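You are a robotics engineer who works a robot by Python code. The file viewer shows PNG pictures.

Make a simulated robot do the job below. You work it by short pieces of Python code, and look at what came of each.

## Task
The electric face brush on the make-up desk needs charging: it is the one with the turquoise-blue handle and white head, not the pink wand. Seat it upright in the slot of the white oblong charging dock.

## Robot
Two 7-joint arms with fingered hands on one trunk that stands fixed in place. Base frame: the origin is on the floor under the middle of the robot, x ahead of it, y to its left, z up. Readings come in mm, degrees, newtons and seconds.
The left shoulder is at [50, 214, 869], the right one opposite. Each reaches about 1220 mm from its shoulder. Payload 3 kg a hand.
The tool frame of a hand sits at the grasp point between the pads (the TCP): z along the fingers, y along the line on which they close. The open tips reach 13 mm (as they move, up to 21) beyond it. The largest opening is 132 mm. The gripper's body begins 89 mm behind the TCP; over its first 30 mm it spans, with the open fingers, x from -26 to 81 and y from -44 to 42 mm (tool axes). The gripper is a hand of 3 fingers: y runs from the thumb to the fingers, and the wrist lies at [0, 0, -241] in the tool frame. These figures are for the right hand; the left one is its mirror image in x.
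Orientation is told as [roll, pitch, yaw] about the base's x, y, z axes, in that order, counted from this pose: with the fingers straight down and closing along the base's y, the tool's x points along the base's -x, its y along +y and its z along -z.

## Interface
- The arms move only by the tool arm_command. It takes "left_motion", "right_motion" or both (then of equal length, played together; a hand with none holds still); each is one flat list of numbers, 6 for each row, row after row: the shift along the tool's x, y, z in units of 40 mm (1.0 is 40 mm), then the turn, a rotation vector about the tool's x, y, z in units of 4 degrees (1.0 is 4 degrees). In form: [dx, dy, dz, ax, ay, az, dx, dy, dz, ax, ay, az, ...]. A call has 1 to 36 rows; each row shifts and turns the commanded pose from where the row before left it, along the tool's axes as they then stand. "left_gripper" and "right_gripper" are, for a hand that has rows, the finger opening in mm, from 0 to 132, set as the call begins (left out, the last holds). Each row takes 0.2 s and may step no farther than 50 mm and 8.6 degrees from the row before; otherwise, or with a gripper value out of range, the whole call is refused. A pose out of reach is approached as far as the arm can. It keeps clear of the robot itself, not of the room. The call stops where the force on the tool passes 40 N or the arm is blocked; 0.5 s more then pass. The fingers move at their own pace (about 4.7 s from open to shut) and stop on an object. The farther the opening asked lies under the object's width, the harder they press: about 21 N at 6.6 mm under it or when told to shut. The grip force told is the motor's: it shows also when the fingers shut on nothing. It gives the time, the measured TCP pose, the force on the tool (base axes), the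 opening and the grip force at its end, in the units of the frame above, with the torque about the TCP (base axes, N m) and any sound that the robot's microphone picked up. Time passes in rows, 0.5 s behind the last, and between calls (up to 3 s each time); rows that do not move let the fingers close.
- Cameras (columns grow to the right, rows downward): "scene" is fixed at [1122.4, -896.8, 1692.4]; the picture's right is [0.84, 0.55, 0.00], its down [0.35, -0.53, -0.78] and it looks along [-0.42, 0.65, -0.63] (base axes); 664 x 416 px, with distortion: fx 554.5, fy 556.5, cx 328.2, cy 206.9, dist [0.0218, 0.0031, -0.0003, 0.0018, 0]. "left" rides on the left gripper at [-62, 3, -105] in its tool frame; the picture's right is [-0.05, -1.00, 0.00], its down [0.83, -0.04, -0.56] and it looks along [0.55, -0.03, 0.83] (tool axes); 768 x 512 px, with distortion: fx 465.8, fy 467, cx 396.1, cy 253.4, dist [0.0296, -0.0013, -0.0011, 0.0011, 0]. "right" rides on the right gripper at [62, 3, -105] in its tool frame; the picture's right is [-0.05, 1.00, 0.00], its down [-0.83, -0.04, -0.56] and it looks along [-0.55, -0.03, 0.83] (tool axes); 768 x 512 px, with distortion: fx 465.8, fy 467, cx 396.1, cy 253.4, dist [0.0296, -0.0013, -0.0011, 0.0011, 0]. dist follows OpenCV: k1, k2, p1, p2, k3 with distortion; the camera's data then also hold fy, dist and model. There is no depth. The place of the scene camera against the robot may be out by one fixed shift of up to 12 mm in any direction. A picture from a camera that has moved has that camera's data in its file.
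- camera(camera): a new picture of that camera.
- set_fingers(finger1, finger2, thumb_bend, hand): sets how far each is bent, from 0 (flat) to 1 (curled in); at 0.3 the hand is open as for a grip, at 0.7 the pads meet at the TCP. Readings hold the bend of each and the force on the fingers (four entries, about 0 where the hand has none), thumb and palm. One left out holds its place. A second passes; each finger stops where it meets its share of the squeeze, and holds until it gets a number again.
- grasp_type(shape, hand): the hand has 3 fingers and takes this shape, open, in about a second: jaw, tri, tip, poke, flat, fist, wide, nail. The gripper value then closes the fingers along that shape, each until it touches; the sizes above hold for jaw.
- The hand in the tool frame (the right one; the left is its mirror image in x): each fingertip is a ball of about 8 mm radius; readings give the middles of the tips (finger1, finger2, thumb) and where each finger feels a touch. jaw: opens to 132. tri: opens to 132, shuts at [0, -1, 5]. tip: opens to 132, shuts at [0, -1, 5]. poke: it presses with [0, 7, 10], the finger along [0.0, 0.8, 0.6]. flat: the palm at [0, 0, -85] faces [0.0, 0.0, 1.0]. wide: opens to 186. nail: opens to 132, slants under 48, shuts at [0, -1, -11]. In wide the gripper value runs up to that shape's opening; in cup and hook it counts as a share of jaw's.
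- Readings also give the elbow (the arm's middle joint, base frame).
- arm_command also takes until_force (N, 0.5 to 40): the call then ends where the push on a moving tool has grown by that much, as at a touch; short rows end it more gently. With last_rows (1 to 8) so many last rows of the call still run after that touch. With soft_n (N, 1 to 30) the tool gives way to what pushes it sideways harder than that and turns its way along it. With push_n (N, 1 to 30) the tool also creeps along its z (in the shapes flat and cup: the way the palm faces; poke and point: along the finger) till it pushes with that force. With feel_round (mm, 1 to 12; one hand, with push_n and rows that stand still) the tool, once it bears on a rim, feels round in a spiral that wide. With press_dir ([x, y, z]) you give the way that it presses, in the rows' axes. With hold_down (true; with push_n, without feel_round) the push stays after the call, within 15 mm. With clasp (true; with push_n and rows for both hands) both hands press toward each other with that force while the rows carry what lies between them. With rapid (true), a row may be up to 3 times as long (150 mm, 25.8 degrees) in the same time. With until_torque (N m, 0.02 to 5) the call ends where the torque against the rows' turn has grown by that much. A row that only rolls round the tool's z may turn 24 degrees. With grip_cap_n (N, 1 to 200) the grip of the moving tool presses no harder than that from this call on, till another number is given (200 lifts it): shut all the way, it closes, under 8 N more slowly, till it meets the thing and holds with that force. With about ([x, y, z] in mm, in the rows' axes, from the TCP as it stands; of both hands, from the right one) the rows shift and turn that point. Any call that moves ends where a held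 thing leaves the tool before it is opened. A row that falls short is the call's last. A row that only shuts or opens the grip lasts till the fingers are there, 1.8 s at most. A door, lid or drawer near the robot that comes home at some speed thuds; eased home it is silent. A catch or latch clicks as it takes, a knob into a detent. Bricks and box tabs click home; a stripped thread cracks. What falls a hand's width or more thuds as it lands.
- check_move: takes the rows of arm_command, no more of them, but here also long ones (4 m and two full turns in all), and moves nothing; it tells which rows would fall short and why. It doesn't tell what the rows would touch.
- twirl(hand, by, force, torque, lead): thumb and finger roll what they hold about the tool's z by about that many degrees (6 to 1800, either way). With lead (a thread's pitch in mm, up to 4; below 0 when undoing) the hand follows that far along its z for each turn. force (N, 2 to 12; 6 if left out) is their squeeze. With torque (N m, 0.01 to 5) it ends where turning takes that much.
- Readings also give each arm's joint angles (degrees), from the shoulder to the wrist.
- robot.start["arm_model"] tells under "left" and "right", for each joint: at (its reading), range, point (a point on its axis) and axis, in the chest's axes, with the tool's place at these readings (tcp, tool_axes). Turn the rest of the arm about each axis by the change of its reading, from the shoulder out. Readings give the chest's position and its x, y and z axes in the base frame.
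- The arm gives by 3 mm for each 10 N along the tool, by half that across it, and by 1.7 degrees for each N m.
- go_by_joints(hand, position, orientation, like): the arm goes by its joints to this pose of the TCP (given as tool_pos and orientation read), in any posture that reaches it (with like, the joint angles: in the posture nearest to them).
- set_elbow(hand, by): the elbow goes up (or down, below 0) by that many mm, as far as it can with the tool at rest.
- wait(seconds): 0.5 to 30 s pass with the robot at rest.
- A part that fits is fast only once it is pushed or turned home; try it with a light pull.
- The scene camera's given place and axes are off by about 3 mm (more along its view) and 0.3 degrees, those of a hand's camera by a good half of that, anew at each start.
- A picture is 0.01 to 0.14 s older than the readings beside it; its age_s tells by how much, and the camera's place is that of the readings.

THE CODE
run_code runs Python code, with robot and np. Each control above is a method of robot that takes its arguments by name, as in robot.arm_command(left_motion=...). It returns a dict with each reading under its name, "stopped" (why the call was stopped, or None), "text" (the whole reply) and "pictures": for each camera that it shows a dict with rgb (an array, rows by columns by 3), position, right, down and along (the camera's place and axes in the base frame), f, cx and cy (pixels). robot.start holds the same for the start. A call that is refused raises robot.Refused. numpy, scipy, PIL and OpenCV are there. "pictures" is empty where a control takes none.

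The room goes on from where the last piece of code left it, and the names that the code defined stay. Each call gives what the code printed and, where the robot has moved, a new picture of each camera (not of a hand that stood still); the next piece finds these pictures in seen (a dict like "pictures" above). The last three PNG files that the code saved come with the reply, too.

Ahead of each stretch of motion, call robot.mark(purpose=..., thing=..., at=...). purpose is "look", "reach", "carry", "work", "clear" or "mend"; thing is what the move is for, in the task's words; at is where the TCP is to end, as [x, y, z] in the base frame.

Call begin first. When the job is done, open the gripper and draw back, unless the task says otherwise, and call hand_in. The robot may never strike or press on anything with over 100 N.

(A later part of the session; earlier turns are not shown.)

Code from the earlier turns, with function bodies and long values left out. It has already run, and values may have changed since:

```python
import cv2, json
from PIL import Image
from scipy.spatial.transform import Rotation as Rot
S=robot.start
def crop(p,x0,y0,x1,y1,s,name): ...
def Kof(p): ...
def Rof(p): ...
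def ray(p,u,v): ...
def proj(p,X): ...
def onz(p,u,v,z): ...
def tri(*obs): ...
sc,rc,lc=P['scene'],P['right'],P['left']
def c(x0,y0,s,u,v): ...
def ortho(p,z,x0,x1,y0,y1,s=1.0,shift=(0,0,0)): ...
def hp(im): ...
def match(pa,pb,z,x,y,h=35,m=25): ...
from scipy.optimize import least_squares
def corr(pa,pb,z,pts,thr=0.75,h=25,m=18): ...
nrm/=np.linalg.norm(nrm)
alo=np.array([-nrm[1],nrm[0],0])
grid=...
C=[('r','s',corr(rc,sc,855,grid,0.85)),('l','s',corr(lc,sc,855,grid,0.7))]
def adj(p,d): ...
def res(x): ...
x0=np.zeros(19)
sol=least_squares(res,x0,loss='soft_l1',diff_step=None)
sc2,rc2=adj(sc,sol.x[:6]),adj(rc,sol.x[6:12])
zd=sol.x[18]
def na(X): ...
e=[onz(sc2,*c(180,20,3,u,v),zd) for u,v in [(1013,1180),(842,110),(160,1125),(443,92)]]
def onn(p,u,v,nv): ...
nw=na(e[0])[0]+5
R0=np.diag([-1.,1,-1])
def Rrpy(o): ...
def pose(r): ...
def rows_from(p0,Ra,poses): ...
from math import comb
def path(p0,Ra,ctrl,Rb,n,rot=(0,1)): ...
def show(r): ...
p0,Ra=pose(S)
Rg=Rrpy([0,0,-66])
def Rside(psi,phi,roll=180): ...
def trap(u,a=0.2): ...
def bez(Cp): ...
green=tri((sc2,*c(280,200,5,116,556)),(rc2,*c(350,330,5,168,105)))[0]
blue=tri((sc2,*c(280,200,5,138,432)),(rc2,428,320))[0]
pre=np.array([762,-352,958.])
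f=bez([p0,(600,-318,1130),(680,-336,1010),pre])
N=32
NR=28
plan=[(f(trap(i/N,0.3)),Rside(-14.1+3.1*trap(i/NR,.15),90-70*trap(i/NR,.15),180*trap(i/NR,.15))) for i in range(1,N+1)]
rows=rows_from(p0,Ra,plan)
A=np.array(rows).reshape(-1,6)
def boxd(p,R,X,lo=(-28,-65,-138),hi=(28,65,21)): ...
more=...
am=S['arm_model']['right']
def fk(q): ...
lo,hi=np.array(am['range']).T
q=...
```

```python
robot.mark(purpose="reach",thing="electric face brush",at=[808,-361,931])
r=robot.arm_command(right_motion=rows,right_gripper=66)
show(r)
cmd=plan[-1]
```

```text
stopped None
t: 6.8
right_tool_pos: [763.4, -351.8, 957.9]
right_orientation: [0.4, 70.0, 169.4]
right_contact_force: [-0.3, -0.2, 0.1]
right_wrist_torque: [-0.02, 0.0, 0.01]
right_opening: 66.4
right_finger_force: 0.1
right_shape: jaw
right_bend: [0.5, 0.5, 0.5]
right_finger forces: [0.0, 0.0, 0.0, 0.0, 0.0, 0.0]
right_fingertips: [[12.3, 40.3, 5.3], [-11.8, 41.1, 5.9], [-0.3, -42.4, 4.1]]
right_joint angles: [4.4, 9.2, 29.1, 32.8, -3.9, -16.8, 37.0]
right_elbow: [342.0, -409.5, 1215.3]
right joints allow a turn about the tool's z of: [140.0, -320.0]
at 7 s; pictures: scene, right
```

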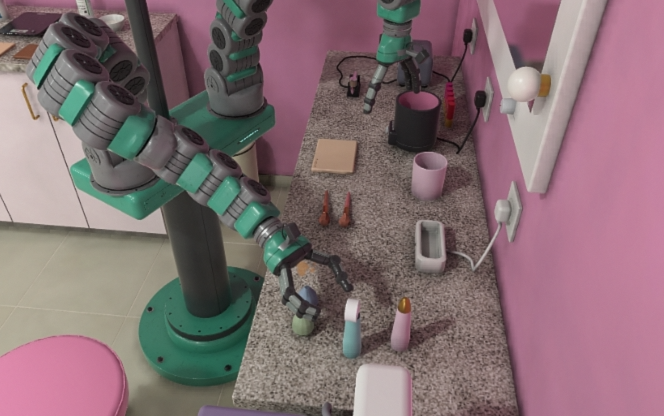

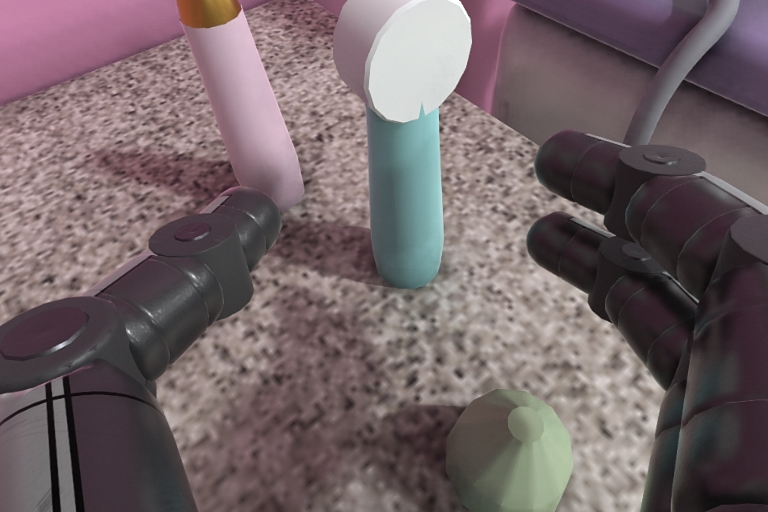

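```python
r1=seen['right'];s1=seen['scene'];print({a:b for a,b in r1.items() if a!='rgb'})
from scipy.ndimage import map_coordinates, gaussian_filter
def tealness(p):
    a=np.asarray(p['rgb']).astype(float);return (a[...,1]-a[...,0])
def edges(p,vs,u0,u1):
    T=gaussian_filter(tealness(p),(1.0,0.3));out=[]
    for v in vs:
        row=T[v,u0:u1];idx=np.where(row>8)[0]
        if len(idx)<5: continue
        i,j=idx[0],idx[-1];e=[]
        for k,sg in((i,1),(j,-1)):
            ins=T[v,u0+k+2*sg];outv=T[v,u0+k-3*sg];th=(ins+outv)/2
            us=u0+k+sg*np.linspace(-3,2,51);vals=np.interp(us,np.arange(T.shape[1]),T[v])
            e.append(us[np.argmax(vals>th)])
        out.append((v,e[0],e[1]))
    return out
E0=edges(rc,range(378,432,6),395,445);E1=edges(r1,range(128,262,10),355,460);Es=edges(sc,range(326,350,3),335,370)
g2=[(x,y) for x in range(720,1000,20) for y in range(-460,-180,20)]
C1=corr(r1,rc,860,g2,0.85,h=18);C2=corr(r1,sc,860,g2,0.85,h=18);print(len(C1),len(C2))
def adjl(p,d):
    R=Rof(p);return adj(p,np.r_[R@d[:3],R@d[3:]])
def axd(p,u,v,B,ax=np.array([0,0,1.])):
    o,d=ray(p,u,v);n=np.cross(d,ax);n/=np.linalg.norm(n)
    t=np.linalg.lstsq(np.c_[ax,-d],o-B,rcond=None)[0]
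    return (o-B)@n,t[0]
def cams(x):
    return {'s':adj(sc,x[:6]),'r':adj(adjl(rc,x[6:12]),x[21:27]),'l':adj(lc,x[12:18]),'r1':adj(adjl(r1,x[6:12]),x[27:33])}
CC=C+[('r1','r',C1),('r1','s',C2)]
def res2(x):
    cm=cams(x);z=x[18];r=[]
    for a,b,L in CC:
        for ua,ub in L: r+=list((onz(cm[a],*ua,z)-onz(cm[b],*ub,z))[:2]/0.5)
    B=np.array([x[19],x[20],z])
    for k,E in(('r',E0),('r1',E1),('s',Es)):
        for v,a,b in E: r.append((axd(cm[k],a,v,B)[0]+axd(cm[k],b,v,B)[0])/2/0.6)
    r+=list(x[:3]/7)+list(x[3:6]/0.25)+list(x[6:9]/1.3)+list(x[9:12]/0.15)+list(x[12:15]/1.5)+list(x[15:18]/0.15)
    for k in(21,27): r+=list(x[k:k+3]/0.4)+list(x[k+3:k+6]/0.06)
    return np.array(r)
x0=np.zeros(33);x0[:6]=sol.x[:6];x0[18:21]=[861,815,-361]
so=least_squares(res2,x0,loss='soft_l1',max_nfev=25);print(so.x,np.median(abs(so.fun)))
cm=cams(so.x);zd=so.x[18];B=np.array([so.x[19],so.x[20],zd])
for k,E in(('r',E0),('r1',E1),('s',Es)):
    print(k);print(np.array([[*axd(cm[k],a,v,B),*axd(cm[k],b,v,B)] for v,a,b in E]))
print('notch',tri((cm['r1'],422,103),(cm['r'],*c(350,330,5,332,555))))
print('green',tri((cm['r1'],526,424),(cm['r'],*c(350,330,5,168,105))))
p1,Rm=pose(r)
im=np.asarray(r1['rgb']).astype(np.uint8).copy();im=cv2.resize(im,None,fx=2,fy=2,interpolation=cv2.INTER_CUBIC)
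for t in r['right_fingertips']:
    X=p1+Rm@np.array(t);u=proj(cm['r1'],X)[0];dd=(X-cm['r1']['position'])@cm['r1']['along']
    cv2.circle(im,(int(u[0]*2+1),int(u[1]*2+1)),int(2*8*466/dd),(255,255,0),1)
Image.fromarray(im).save('a.png')
```

```text
{'position': array([ 686.4, -341.4, 1050.7]), 'right': array([-0.21, -0.98, -0.05]), 'down': array([-0.78,  0.2 , -0.59]), 'along': array([ 0.59, -0.09, -0.81]), 'f': 465.8, 'cx': 396.1, 'cy': 253.4, 'fy': 467.0, 'dist': array([ 0.03, -0.  , -0.  ,  0.  ,  0.  ]), 'model': 'radial', 'age_s': 0.034}
51 26
[  -1.96   -6.88    7.51   -0.03   -0.2     0.18   -2.73    0.95    0.72
   -0.02    0.21    0.19   -0.42    0.65    0.32    0.04    0.04    0.02
  860.36  814.96 -364.93    0.14   -0.11   -0.06    0.     -0.03    0.
   -0.09    0.07    0.09   -0.     -0.02   -0.02] 0.20071465749379058
r
[[ 15.21  10.94 -16.11  12.91]
 [ 15.64  19.94 -16.65  21.92]
 [ 15.14  28.69 -15.91  30.54]
 [ 14.65  37.2  -15.31  38.94]
 [ 14.06  45.49 -14.5   47.1 ]
 [ 13.49  53.57 -14.15  55.1 ]
 [ 13.15  61.43 -13.48  62.86]
 [ 12.6   69.1  -12.93  70.43]
 [ 12.18  76.57 -12.29  77.81]]
r1
[[-11.16  85.51  11.74  84.29]
 [-11.46  81.23  11.94  79.96]
 [-11.99  76.81  12.18  75.45]
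 [-12.07  72.09  12.51  70.74]
 [-12.9   67.32  12.82  65.81]
 [-12.96  62.14  13.1   60.63]
 [-13.62  56.86  13.55  55.24]
 [-14.18  51.3   13.82  49.54]
 [-14.04  45.24  14.35  43.6 ]
 [-14.06  38.9   14.62  37.3 ]
 [-13.99  32.19  15.15  30.71]
 [-14.77  25.39  15.54  23.74]
 [-14.53  17.84  15.22  16.18]
 [-14.61   9.96  14.87   8.17]]
s
[[-11.45  68.05  11.97  70.13]
 [-11.64  59.87  11.91  61.97]
 [-12.    51.6   14.3   54.08]
 [-12.72  43.22  12.67  45.52]
 [-13.27  34.77  12.97  37.15]
 [-13.83  26.22  12.91  28.64]
 [-14.04  17.6   12.67  20.01]
 [-13.7    8.9   13.69  11.48]]
notch (array([ 817. , -371.5,  951.9]), [0.0, 0.0])
green (array([ 718.2, -376.1,  914.9]), [0.2, 0.2])
at 7 s; pictures: a.png
```

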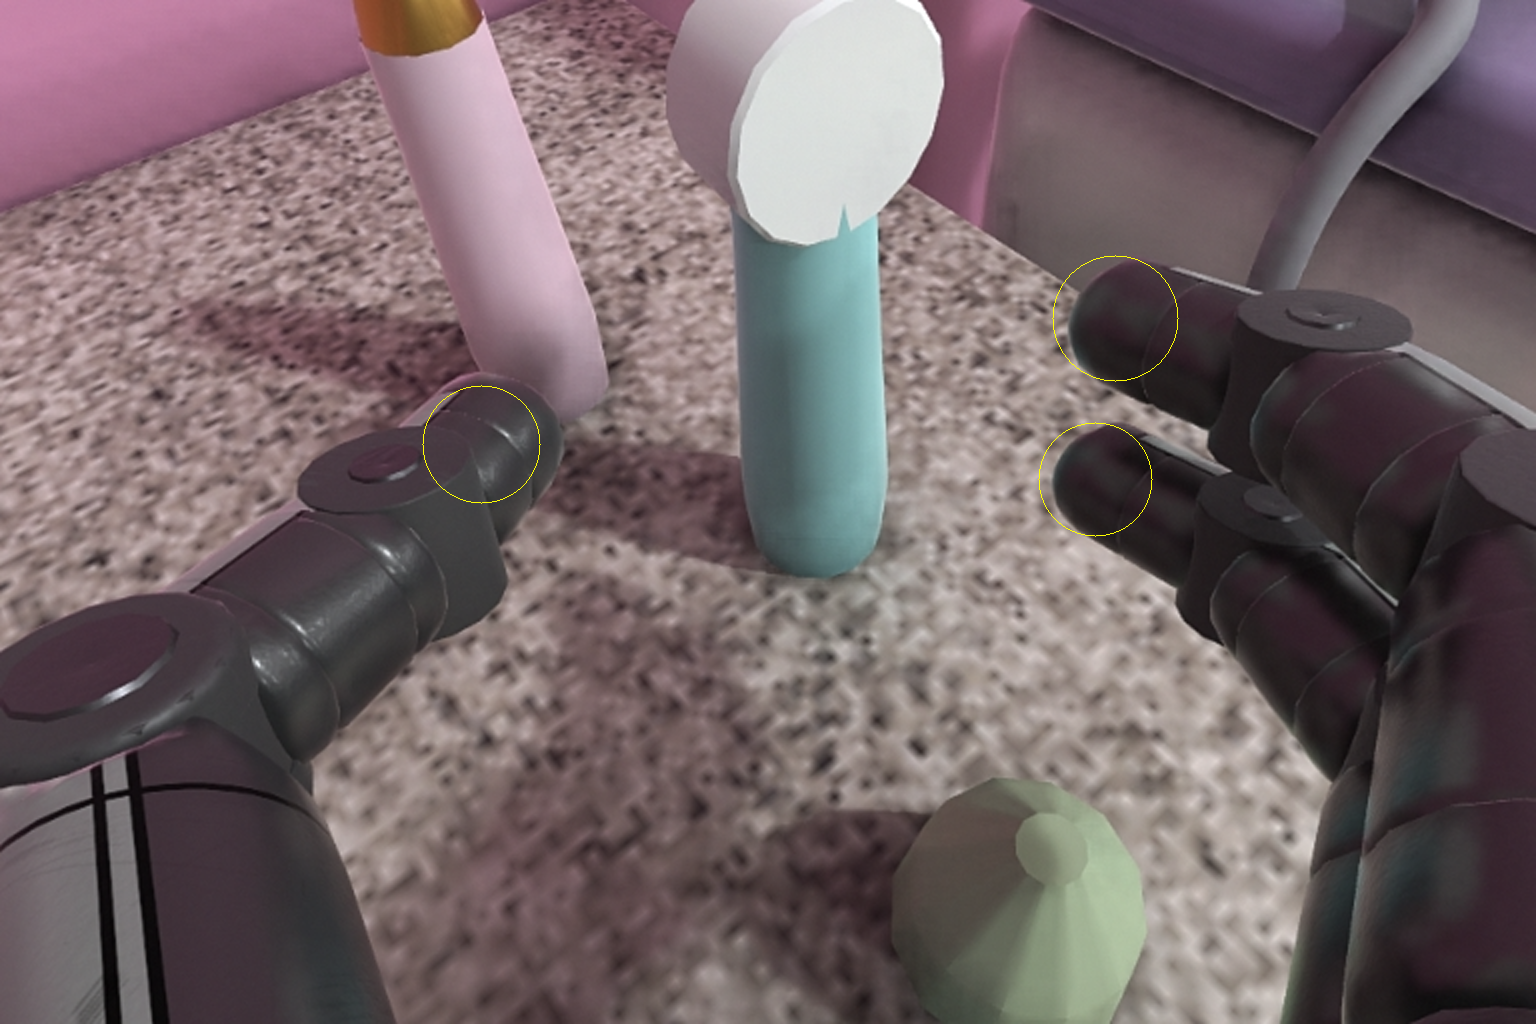

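```python
tipsT=np.array([[12,40.8,5.6],[-12,40.8,5.6],[0,-41.9,4.4]])
tipobs=[('r1',p1+Rm@tipsT[0],(564.7,160.7)),('r1',p1+Rm@tipsT[1],(553.7,240.2)),('r1',p1+Rm@tipsT[2],(251.0,216.0))]
def onzv(p,U,z):
    xy=cv2.undistortPoints(np.array(U,float)[:,None],Kof(p),np.array(p['dist'],float))[:,0]
    d=np.c_[xy,np.ones(len(xy))]@Rof(p).T;o=np.array(p['position'],float);return o+d*((z-o[2])/d[:,2])[:,None]
def res2(x):
    cm=cams(x);z=x[18];r=[]
    for a,b,L in CC:
        L=np.array(L);r+=list((onzv(cm[a],L[:,0],z)-onzv(cm[b],L[:,1],z))[:,:2].ravel()/0.5)
    B=np.array([x[19],x[20],z])
    for k,E in(('r',E0),('r1',E1),('s',Es)):
        for v,a,b in E: r.append((axd(cm[k],a,v,B)[0]+axd(cm[k],b,v,B)[0])/2/{'r':1,'r1':.6,'s':5}[k])
    r.append((axd(cm['s'],*c(335,290,12,93,690),B)[0]+axd(cm['s'],*c(335,290,12,317,690),B)[0])/2/0.5)
    for k,X,u in tipobs: r+=list((proj(cm[k],X)[0]-u)/2.0)
    r+=list(x[:3]/7)+list(x[3:6]/0.25)+list(x[6:9]/1.3)+list(x[9:12]/0.15)+list(x[12:15]/1.5)+list(x[15:18]/0.15)
    for k in(21,27): r+=list(x[k:k+3]/0.4)+list(x[k+3:k+6]/0.08)
    return np.array(r)
so=least_squares(res2,x0,max_nfev=40);print(so.x,np.median(abs(so.fun)),so.cost,so.fun[-37:-30])
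cm=cams(so.x);zd=so.x[18];B=np.array([so.x[19],so.x[20],zd])
print([proj(r1,X)[0]-u for k,X,u in tipobs])
print('base front',onz(cm['r1'],408,288,zd),onz(cm['r'],*c(350,330,5,345,168),zd),onz(cm['s'],*c(335,290,12,200,822),zd))
print('cam in tool',Rm.T@(r1['position']-p1),Rm.T@Rof(r1))
x0c,y0c,s=270,250,8
im=cv2.resize(np.asarray(s1['rgb']).astype(np.uint8)[y0c:370,x0c:390],None,fx=s,fy=s,interpolation=cv2.INTER_CUBIC)
for X in [p1+Rm@t for t in tipsT]+[B,B+[0,0,60]]:
    u=(proj(cm['s'],X)[0]+.5-[x0c,y0c])*s;dd=(X-cm['s']['position'])@cm['s']['along']
    cv2.circle(im,(int(u[0]),int(u[1])),int(s*8*555/dd),(255,255,0),1)
Image.fromarray(im).save('a.png')
```

```text
[  -8.15    0.73    4.37   -0.11   -0.27    0.16   -3.3     1.42    0.83
   -0.05    0.24    0.22   -1.86   -1.43   -0.77   -0.01   -0.06   -0.01
  862.8   816.27 -363.69    1.28    0.1    -1.16    0.18    0.04    0.09
   -0.57    0.86    1.41    0.14    0.07    0.03] 0.4078624123192305 2056.5296930430186 [ 0.38 -0.77 -1.51 -1.57 -0.91 -0.9   1.19]
[array([-15.38,   3.38]), array([-15.75,   4.45]), array([-16.55,   7.23])]
base front [ 800.61 -358.93  862.8 ] [ 800.33 -357.88  862.8 ] [ 823.07 -375.05  862.8 ]
cam in tool [  60.66    4.67 -104.63] [[-0.05 -0.83 -0.55]
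 [ 1.   -0.04 -0.03]
 [-0.   -0.56  0.83]]
at 7 s; pictures: a.png
```

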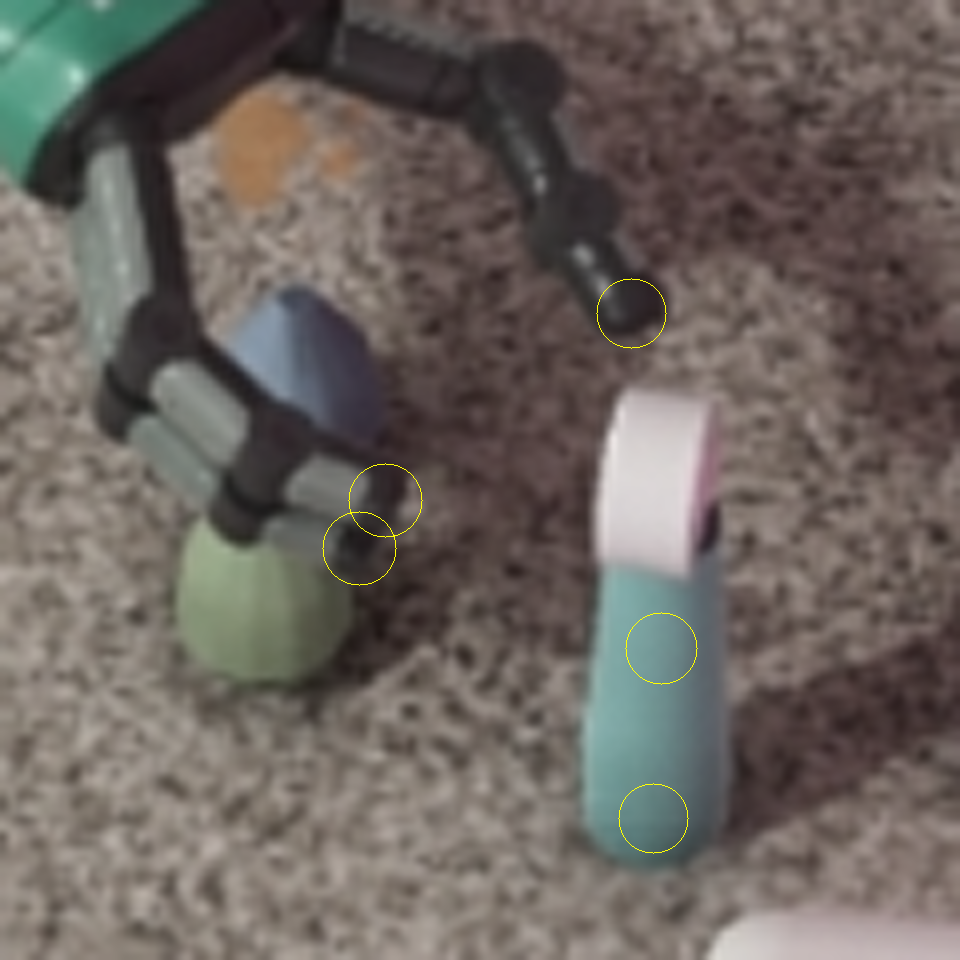

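```python
rr_=robot.camera(camera='right');print(rr_['text']);r1b=rr_['pictures']['right'];print(r1b['position'],r1['position'])
Rct=Ra.T@Rof(rc);pct=Ra.T@(rc['position']-p0);print(pct)
def toolof(p):
    R=Rof(p)@Rct.T;return p['position']-R@pct,R
p1,Rm=toolof(r1);print(p1,Rot.from_matrix(Rm@R0).as_euler('xyz',degrees=True))
tipobs=[('r1',p1+Rm@tipsT[0],(564.7,160.7)),('r1',p1+Rm@tipsT[1],(553.7,240.2)),('r1',p1+Rm@tipsT[2],(251.0,216.0))]
so=least_squares(res2,x0,max_nfev=60,loss='cauchy',f_scale=2);print(so.x,np.median(abs(so.fun)),so.cost,so.fun[-37:-30],(abs(so.fun)>4).sum())
cm=cams(so.x);zd=so.x[18];B=np.array([so.x[19],so.x[20],zd])
print([proj(r1,X)[0]-u for k,X,u in tipobs])
print('base front',onz(cm['r1'],408,288,zd),onz(cm['r'],*c(350,330,5,345,168),zd),onz(cm['s'],*c(335,290,12,200,822),zd))
im=cv2.resize(np.asarray(s1['rgb']).astype(np.uint8)[y0c:370,x0c:390],None,fx=s,fy=s,interpolation=cv2.INTER_CUBIC)
for X in [p1+Rm@t for t in tipsT]+[B,B+[0,0,60]]:
    u=(proj(cm['s'],X)[0]+.5-[x0c,y0c])*s;dd=(X-cm['s']['position'])@cm['s']['along']
    cv2.circle(im,(int(u[0]),int(u[1])),int(s*7.5*555/dd),(255,255,0),1)
Image.fromarray(im).save('a.png')
```

```text
taken
[ 686.4 -341.4 1050.7] [ 686.4 -341.4 1050.7]
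[  60.69    3.11 -104.7 ]
[ 763.02 -353.56  957.77] [  0.81  69.94 169.77]
[  -2.24   -6.36    7.64   -0.03   -0.2     0.2    -2.73    1.      0.16
   -0.01    0.2     0.16   -0.77    0.74    0.67    0.03    0.07    0.05
  860.92  818.31 -365.63    0.11   -0.05   -0.18    0.02   -0.04    0.
   -0.16    0.14    0.11   -0.     -0.03   -0.03] 0.20691433359380085 149.37190480565985 [ 0.37  0.48 -0.73 -0.41  0.06 -0.47  2.07] 13
[array([-8.18,  3.23]), array([-9.08,  4.4 ]), array([-9.6 ,  7.61])]
base front [ 802.35 -360.88  860.92] [ 802.54 -360.07  860.92] [ 825.29 -377.31  860.92]
at 7 s; pictures: a.png
```

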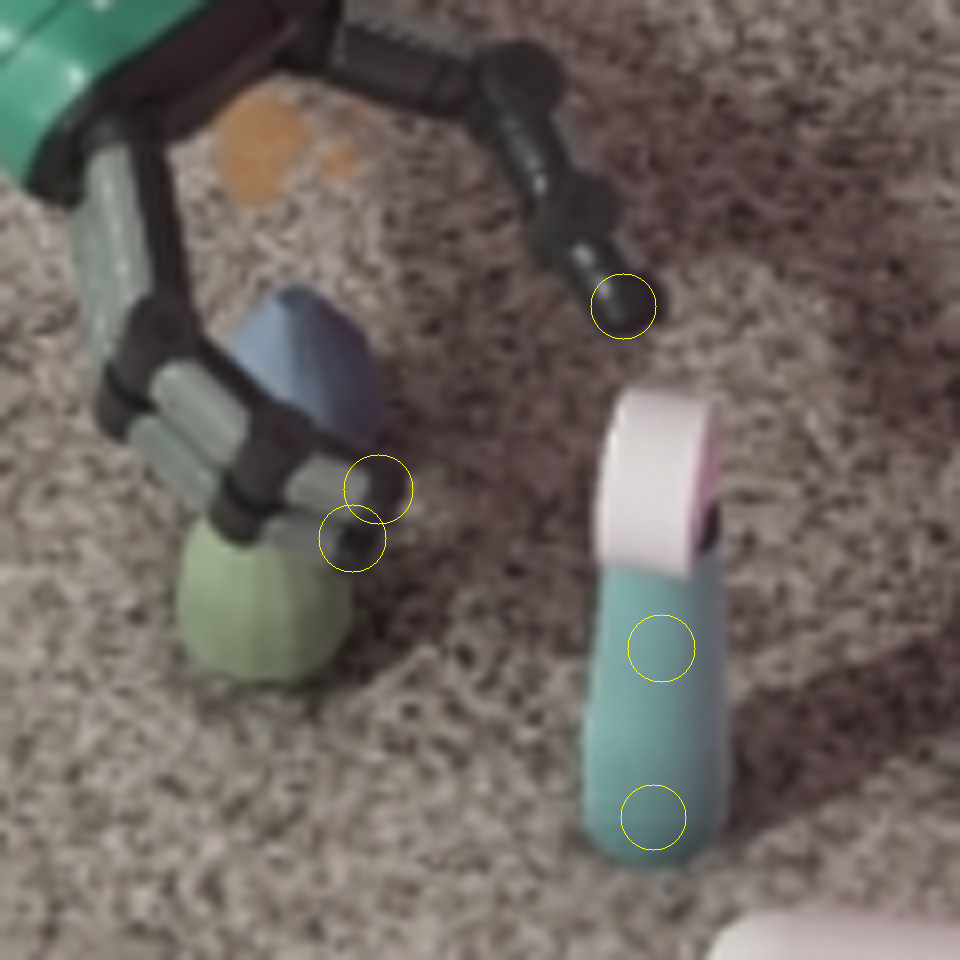

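```python
Rg=Rside(-11,20)
G=np.array([818.0,-365.6,930])-Rg@np.array([0,-0.5,4.8])
off=np.array([1.0,-1.0,0])
tgt=G-off
f=bez([cmd[0],(785,-358,935),tgt]);N=8
plan=[(f(trap(i/N,0.35)),Rg) for i in range(1,N+1)]
robot.mark(purpose="reach",thing="electric face brush",at=[round(float(v)) for v in G])
r=robot.arm_command(right_motion=rows_from(*cmd,plan),right_gripper=50);cmd=plan[-1]
print(G);show(r)
```

```text
[ 813.48 -365.23  931.64]
stopped None
t: 8.9
right_tool_pos: [812.9, -366.2, 930.8]
right_orientation: [0.1, 70.0, 169.1]
right_contact_force: [0.0, -0.3, 0.4]
right_wrist_torque: [0.02, -0.01, -0.02]
right_opening: 50.0
right_finger_force: 0.1
right_shape: jaw
right_bend: [0.55, 0.55, 0.55]
right_finger forces: [0.0, 0.0, 0.1, 0.1, 0.1, 0.0]
right_fingertips: [[11.7, 33.5, 5.8], [-12.0, 32.9, 5.4], [-0.5, -34.6, 4.2]]
right_joint angles: [-1.8, 11.5, 28.3, 29.1, -6.6, -14.8, 44.8]
right_elbow: [386.8, -394.0, 1199.7]
right joints allow a turn about the tool's z of: [140.0, -320.0]
at 9 s; pictures: scene, right
```

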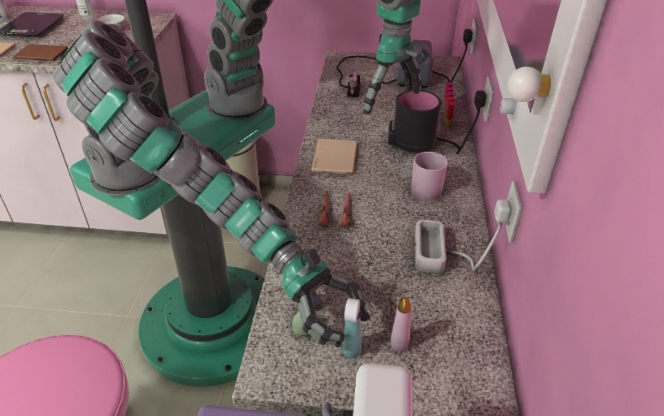

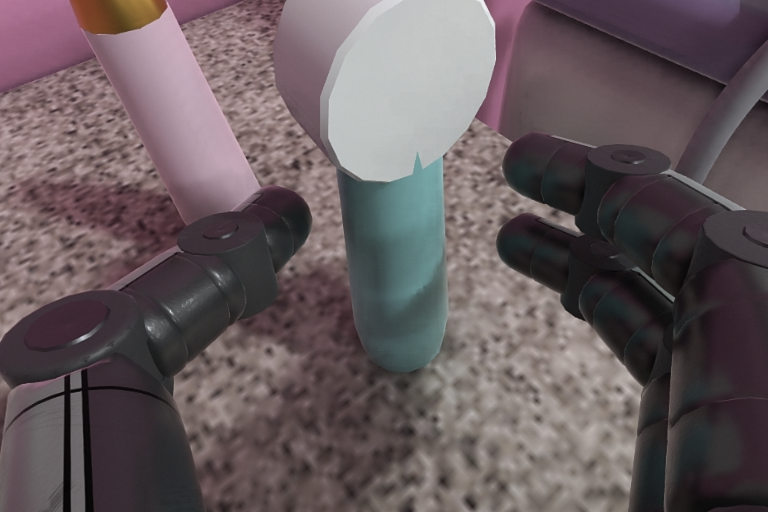

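```python
dR=so.x[6:12].copy();dS=so.x[:6].copy()
r2=seen['right'];s2=adj(seen['scene'],dS);r2a=adjl(r2,dR)
p2,R2=toolof(r2);print(p2,Rot.from_matrix(R2@R0).as_euler('xyz',degrees=True))
print('notch',tri((cm['r1'],422,102),(r2a,417.5,150)))
print([match(r2a,cm['r1'],zd,x,y,h=15,m=10) for x,y in[(780,-350),(770,-380),(880,-340),(900,-440),(780,-320)]])
im=cv2.resize(np.asarray(r2['rgb']).astype(np.uint8)[100:400,220:580],None,fx=4,fy=4,interpolation=cv2.INTER_CUBIC)
im=(255*(im/255.)**0.6).astype(np.uint8)
th=np.linspace(0,2*np.pi,60)
for h,rad in[(0,13),(20,16.5),(45,14.8),(69,13.1)]:
    U=(proj(r2a,B+np.c_[rad*np.cos(th),rad*np.sin(th),0*th+h])+.5-[220,100])*4
    cv2.polylines(im,[U.astype(np.int32)],True,(255,0,0),1)
for t in [[12,33.2,5.6],[-12,33.2,5.6],[0,-34.4,4.4]]:
    X=p2+R2@np.array(t);u=(proj(r2a,X)[0]+.5-[220,100])*4;dd=(X-r2a['position'])@r2a['along']
    cv2.circle(im,(int(u[0]),int(u[1])),int(4*7.6*466/dd),(255,255,0),1)
Image.fromarray(im).save('a.png')
print('axis in tool',R2.T@(np.array([B[0],B[1],929])-p2))
crop(s2,300,270,400,370,8,'b.png')
```

```text
[ 813.57 -366.58  931.34] [  0.85  69.92 169.74]
notch (array([ 807.5, -368.8,  959.6]), [0.3, 0.3])
[array([-0.44,  0.  ,  0.6 ]), array([-0.33, -0.26,  0.94]), array([ 6.49, -8.7 ,  0.53]), array([ 10.  , -10.  ,   0.25]), array([-0.2 ,  0.02,  0.49])]
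axis in tool [-0.65 -1.85  5.  ]
at 9 s; pictures: a.png, b.png
```

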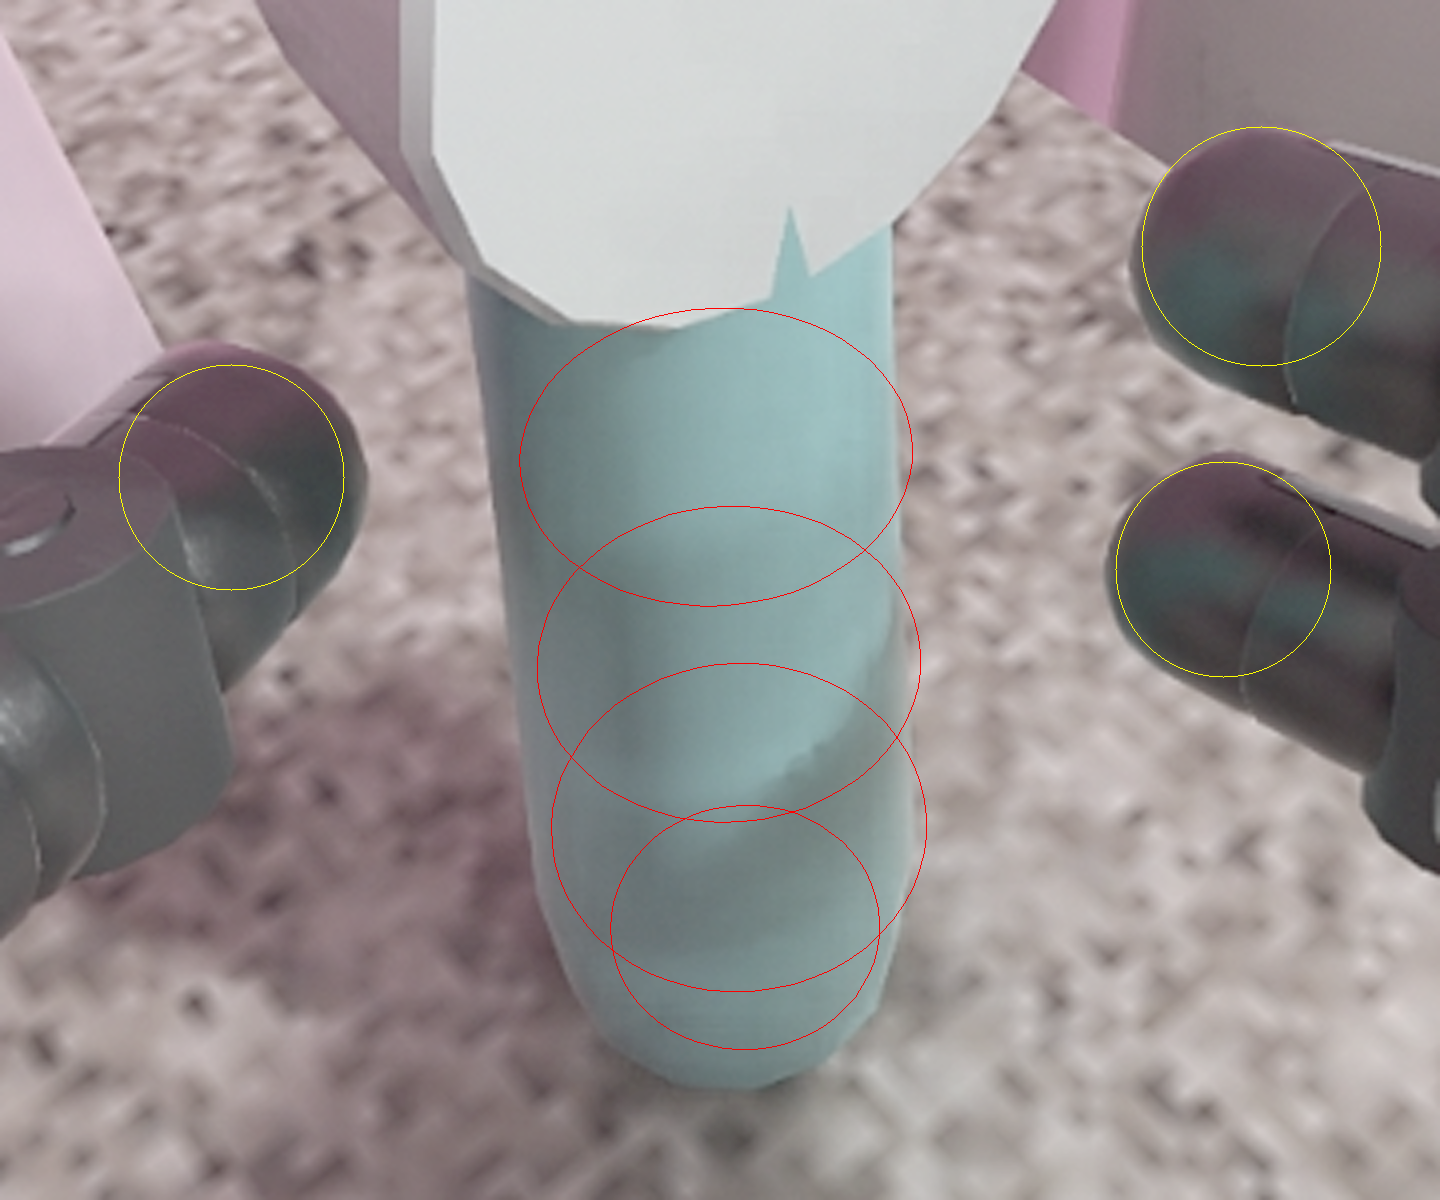

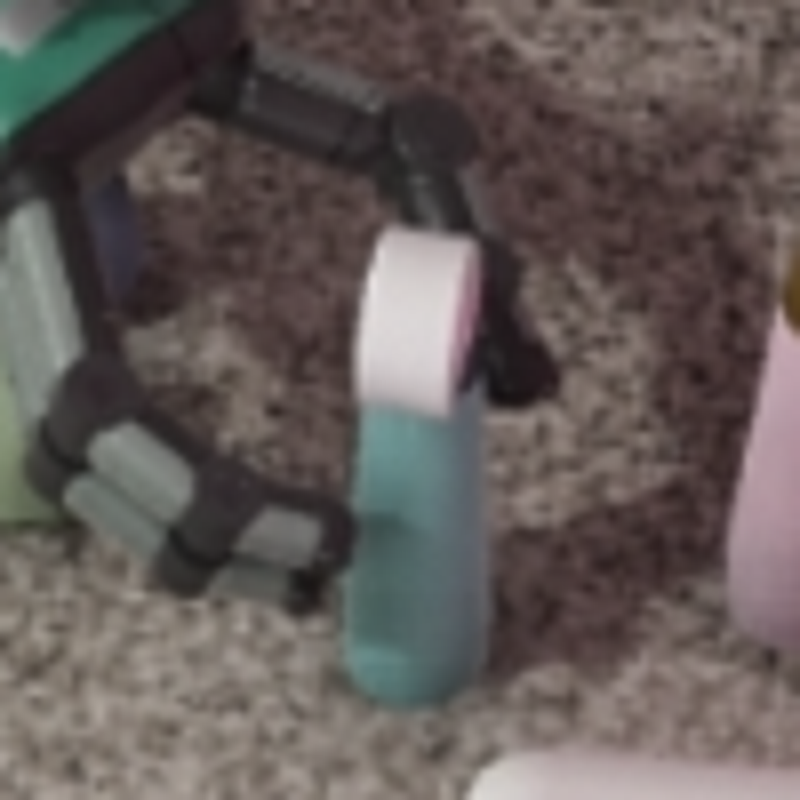

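```python
tgt=cmd[0]+Rg@np.array([0,-2.6,0.2])
plan=[((cmd[0]+tgt)/2,Rg)]+[(tgt,Rg)]*7
r=robot.arm_command(right_motion=rows_from(*cmd,plan),right_gripper=0,grip_cap_n=12);cmd=plan[-1]
show(r)
```

```text
stopped None
t: 10.9
right_tool_pos: [813.8, -362.4, 931.5]
right_orientation: [0.2, 69.9, 169.1]
right_contact_force: [-0.3, 0.4, -0.4]
right_mean force: [0.01, 0.1, 0.26]
right_wrist_torque: [0.02, 0.03, -0.01]
right_opening: 24.5
right_finger_force: 12.0
right_shape: jaw
right_bend: [0.64, 0.63, 0.63]
right_finger forces: [5.1, 5.0, 0.0, 0.0, 10.1, 0.1]
right_fingertips: [[12.5, 19.2, 4.2], [-12.4, 20.8, 5.1], [-0.2, -20.5, 3.8]]
right_touch: [[10.7, 13.6, 4.0], [-10.5, 15.4, 5.8], [0.0, -12.8, 4.1]]
right_joint angles: [-2.2, 11.5, 28.1, 29.1, -6.1, -14.9, 44.8]
right_elbow: [387.8, -389.0, 1201.5]
right joints allow a turn about the tool's z of: [140.0, -320.0]
at 11 s; pictures: scene, right
```

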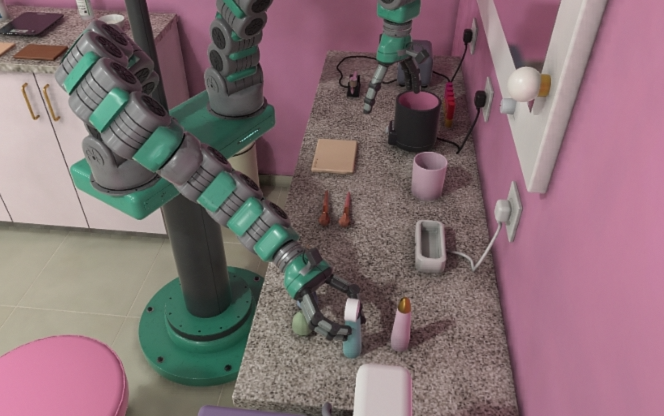

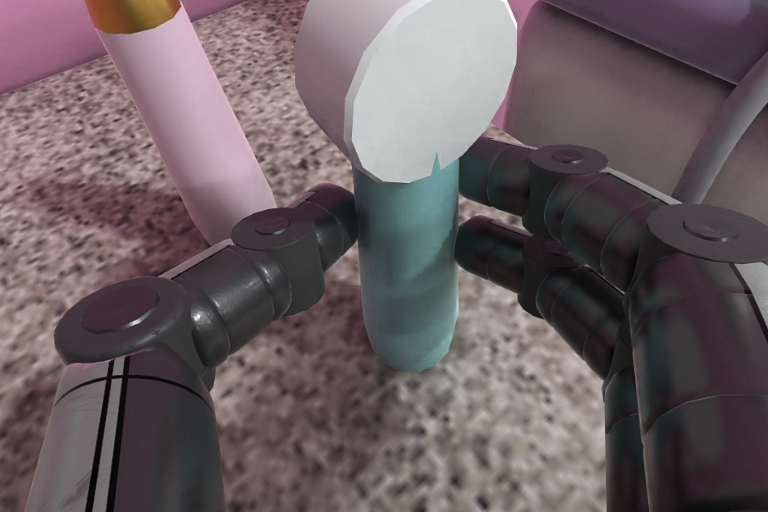

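```python
r3=seen['right'];r3a=adjl(r3,dR);p3,R3=toolof(r3);print(p3)
a_=tri((cm['s'],*c(400,210,12,265,555)),(cm['r'],*c(600,280,7,403,575)));b_=tri((cm['s'],*c(400,210,12,490,572)),(cm['r'],*c(600,280,7,510,683)));print(a_,b_)
zt=902.5
Q=np.array([onz(cm['s'],*c(400,210,12,u,v),zt) for u,v in [(250,160),(480,170),(500,570),(255,545)]]);D=Q.mean(0);print(Q,D,na(D))
Bt=R3.T@(np.array([818.2,-364.3,zd])-p3);print('base in tool',Bt)
Rd=Rside(3,20)
H=D+[0,0,16]-Rd@Bt;print(H)
f=bez([cmd[0],cmd[0]+[-3,0,85],cmd[0]+[-20,60,85],H+[-5,-60,22],H]);N=20
plan=[(f(trap(i/N,0.3)),Rside(-11+14*trap((i-3)/(N-4),0.3),20)) for i in range(1,N+1)]
print(np.array([p for p,R in plan]))
rows=rows_from(*cmd,plan);print(robot.check_move(right_motion=rows)['text'])
```

```text
[ 813.91 -361.41  930.67]
(array([ 830.5, -110.6,  902.5]), [0.9, 0.9]) (array([863.6, -93.1, 900.7]), [0.4, 0.4])
[[ 782.78  -20.04  902.5 ]
 [ 818.96    0.65  902.5 ]
 [ 865.43  -93.01  902.5 ]
 [ 828.   -110.61  902.5 ]] [823.79 -55.75 902.5 ] [ 710.01 -421.46  902.5 ]
base in tool [-63.86   1.72  28.48]
[818.79 -54.29 988.25]
[[ 813.08 -361.7   933.68]
 [ 812.8  -361.47  939.98]
 [ 812.16 -360.33  950.42]
 [ 810.94 -356.53  964.58]
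 [ 809.03 -346.66  980.51]
 [ 806.98 -328.05  993.9 ]
 [ 805.69 -304.21 1001.99]
 [ 805.27 -279.31 1006.16]
 [ 805.49 -254.13 1008.11]
 [ 806.2  -228.89 1008.66]
 [ 807.3  -203.66 1008.23]
 [ 808.72 -178.47 1007.03]
 [ 810.41 -153.33 1005.15]
 [ 812.32 -128.28 1002.61]
 [ 814.24 -105.4   999.6 ]
 [ 815.89  -86.78  996.49]
 [ 817.18  -72.42  993.48]
 [ 818.1   -62.27  990.84]
 [ 818.62  -56.27  988.95]
 [ 818.79  -54.29  988.25]]
every row is in reach
right fingertips at the last pose, as now bent (base frame): [[830.0, -73.0, 997.0], [822.0, -75.0, 975.0], [823.0, -35.0, 986.0]]
at 11 s; pictures: scene
```

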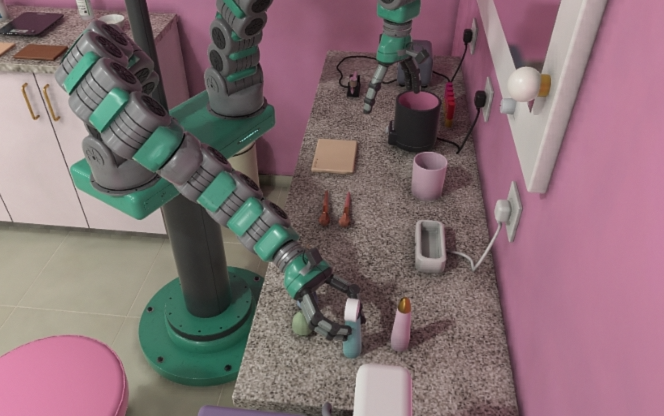

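```python
robot.mark(purpose="carry",thing="electric face brush to the slot of the charging dock",at=[819,-54,942])
r=robot.arm_command(right_motion=rows);cmd=plan[-1]
show(r)
```

```text
stopped None
t: 15.4
right_tool_pos: [820.1, -53.2, 986.4]
right_orientation: [0.1, 70.0, -177.2]
right_contact_force: [0.4, 0.3, -1.3]
right_wrist_torque: [0.01, 0.02, 0.0]
right_opening: 24.5
right_finger_force: 12.0
right_shape: jaw
right_bend: [0.64, 0.63, 0.63]
right_finger forces: [4.9, 4.8, 0.0, 0.1, 9.9, 0.1]
right_fingertips: [[12.5, 19.2, 4.2], [-12.4, 20.8, 5.1], [-0.2, -20.5, 3.8]]
right_touch: [[10.6, 13.0, 4.0], [-11.0, 14.4, 6.5], [-0.1, -12.5, 2.8]]
right_joint angles: [-28.1, 10.2, 20.1, 28.4, 17.2, -15.7, 46.4]
right_elbow: [419.6, -185.1, 1262.7]
right joints allow a turn about the tool's z of: [150.0, -320.0]
at 15 s; pictures: scene, right
```

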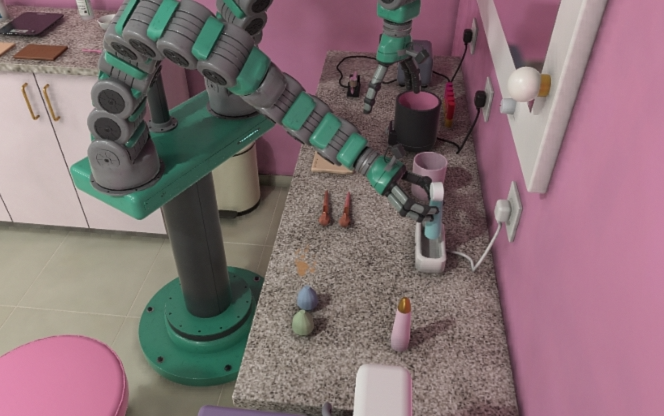

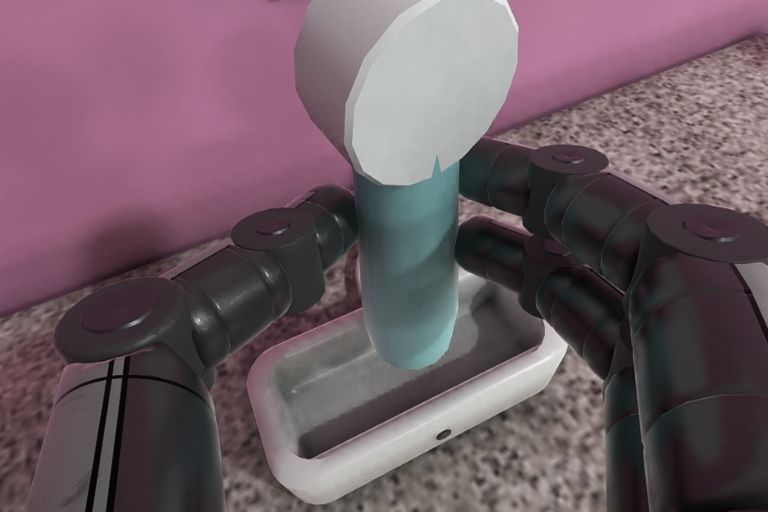

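```python
r4=seen['right'];r4a=adjl(r4,dR);p4,R4=toolof(r4);s4=adj(seen['scene'],dS);print(p4,Rot.from_matrix(R4@R0).as_euler('xyz',degrees=True))
print([match(r4a,cm['s'],zd,x,y,h=15,m=10) for x,y in[(790,-100),(780,-90),(800,-115),(830,70),(1000,-220)]])
Bw=p4+R4@Bt;print('base',Bw,na(Bw))
im=ortho(r4a,902,754,894,-130,20,7)
def px(X): return (int((X[0]-754)*7),int((20-X[1])*7))
cv2.circle(im,px(Bw),int(16.6*7),(255,0,0),1)
cv2.polylines(im,[np.array([px(q) for q in Q],np.int32)],True,(255,255,0),1)
Image.fromarray(im).save('a.png')
x0c,y0c,s=395,175,10
im=cv2.resize(np.asarray(s4['rgb']).astype(np.uint8)[y0c:280,x0c:470],None,fx=s,fy=s,interpolation=cv2.INTER_CUBIC)
for h,rad in[(0,13),(20,16.6),(69,13.1),(902-Bw[2],16.6)]:
    U=(proj(s4,Bw+np.c_[rad*np.cos(th),rad*np.sin(th),0*th+h])+.5-[x0c,y0c])*s
    cv2.polylines(im,[U.astype(np.int32)],True,(255,0,0) if h>=0 else (255,255,0),1)
Image.fromarray(im).save('b.png')
A_=[cv2.resize(np.asarray(p['rgb']).astype(np.uint8)[0:390,280:530],None,fx=3,fy=3,interpolation=cv2.INTER_CUBIC) for p in (r3,r4)]
Image.fromarray(np.hstack(A_)).save('c.png')
```

```text
[820.84 -52.69 987.63] [   0.37   69.91 -176.76]
[array([-0.82, -1.7 ,  0.87]), array([-10.  ,   3.  ,   0.42]), array([-1.04, -1.48,  0.92]), array([ 5.96, -5.09,  0.3 ]), array([-0.84, -2.48,  0.94])]
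base [825.74 -54.33 917.88] [ 712.39 -421.07  917.88]
at 15 s; pictures: a.png, b.png, c.png
```

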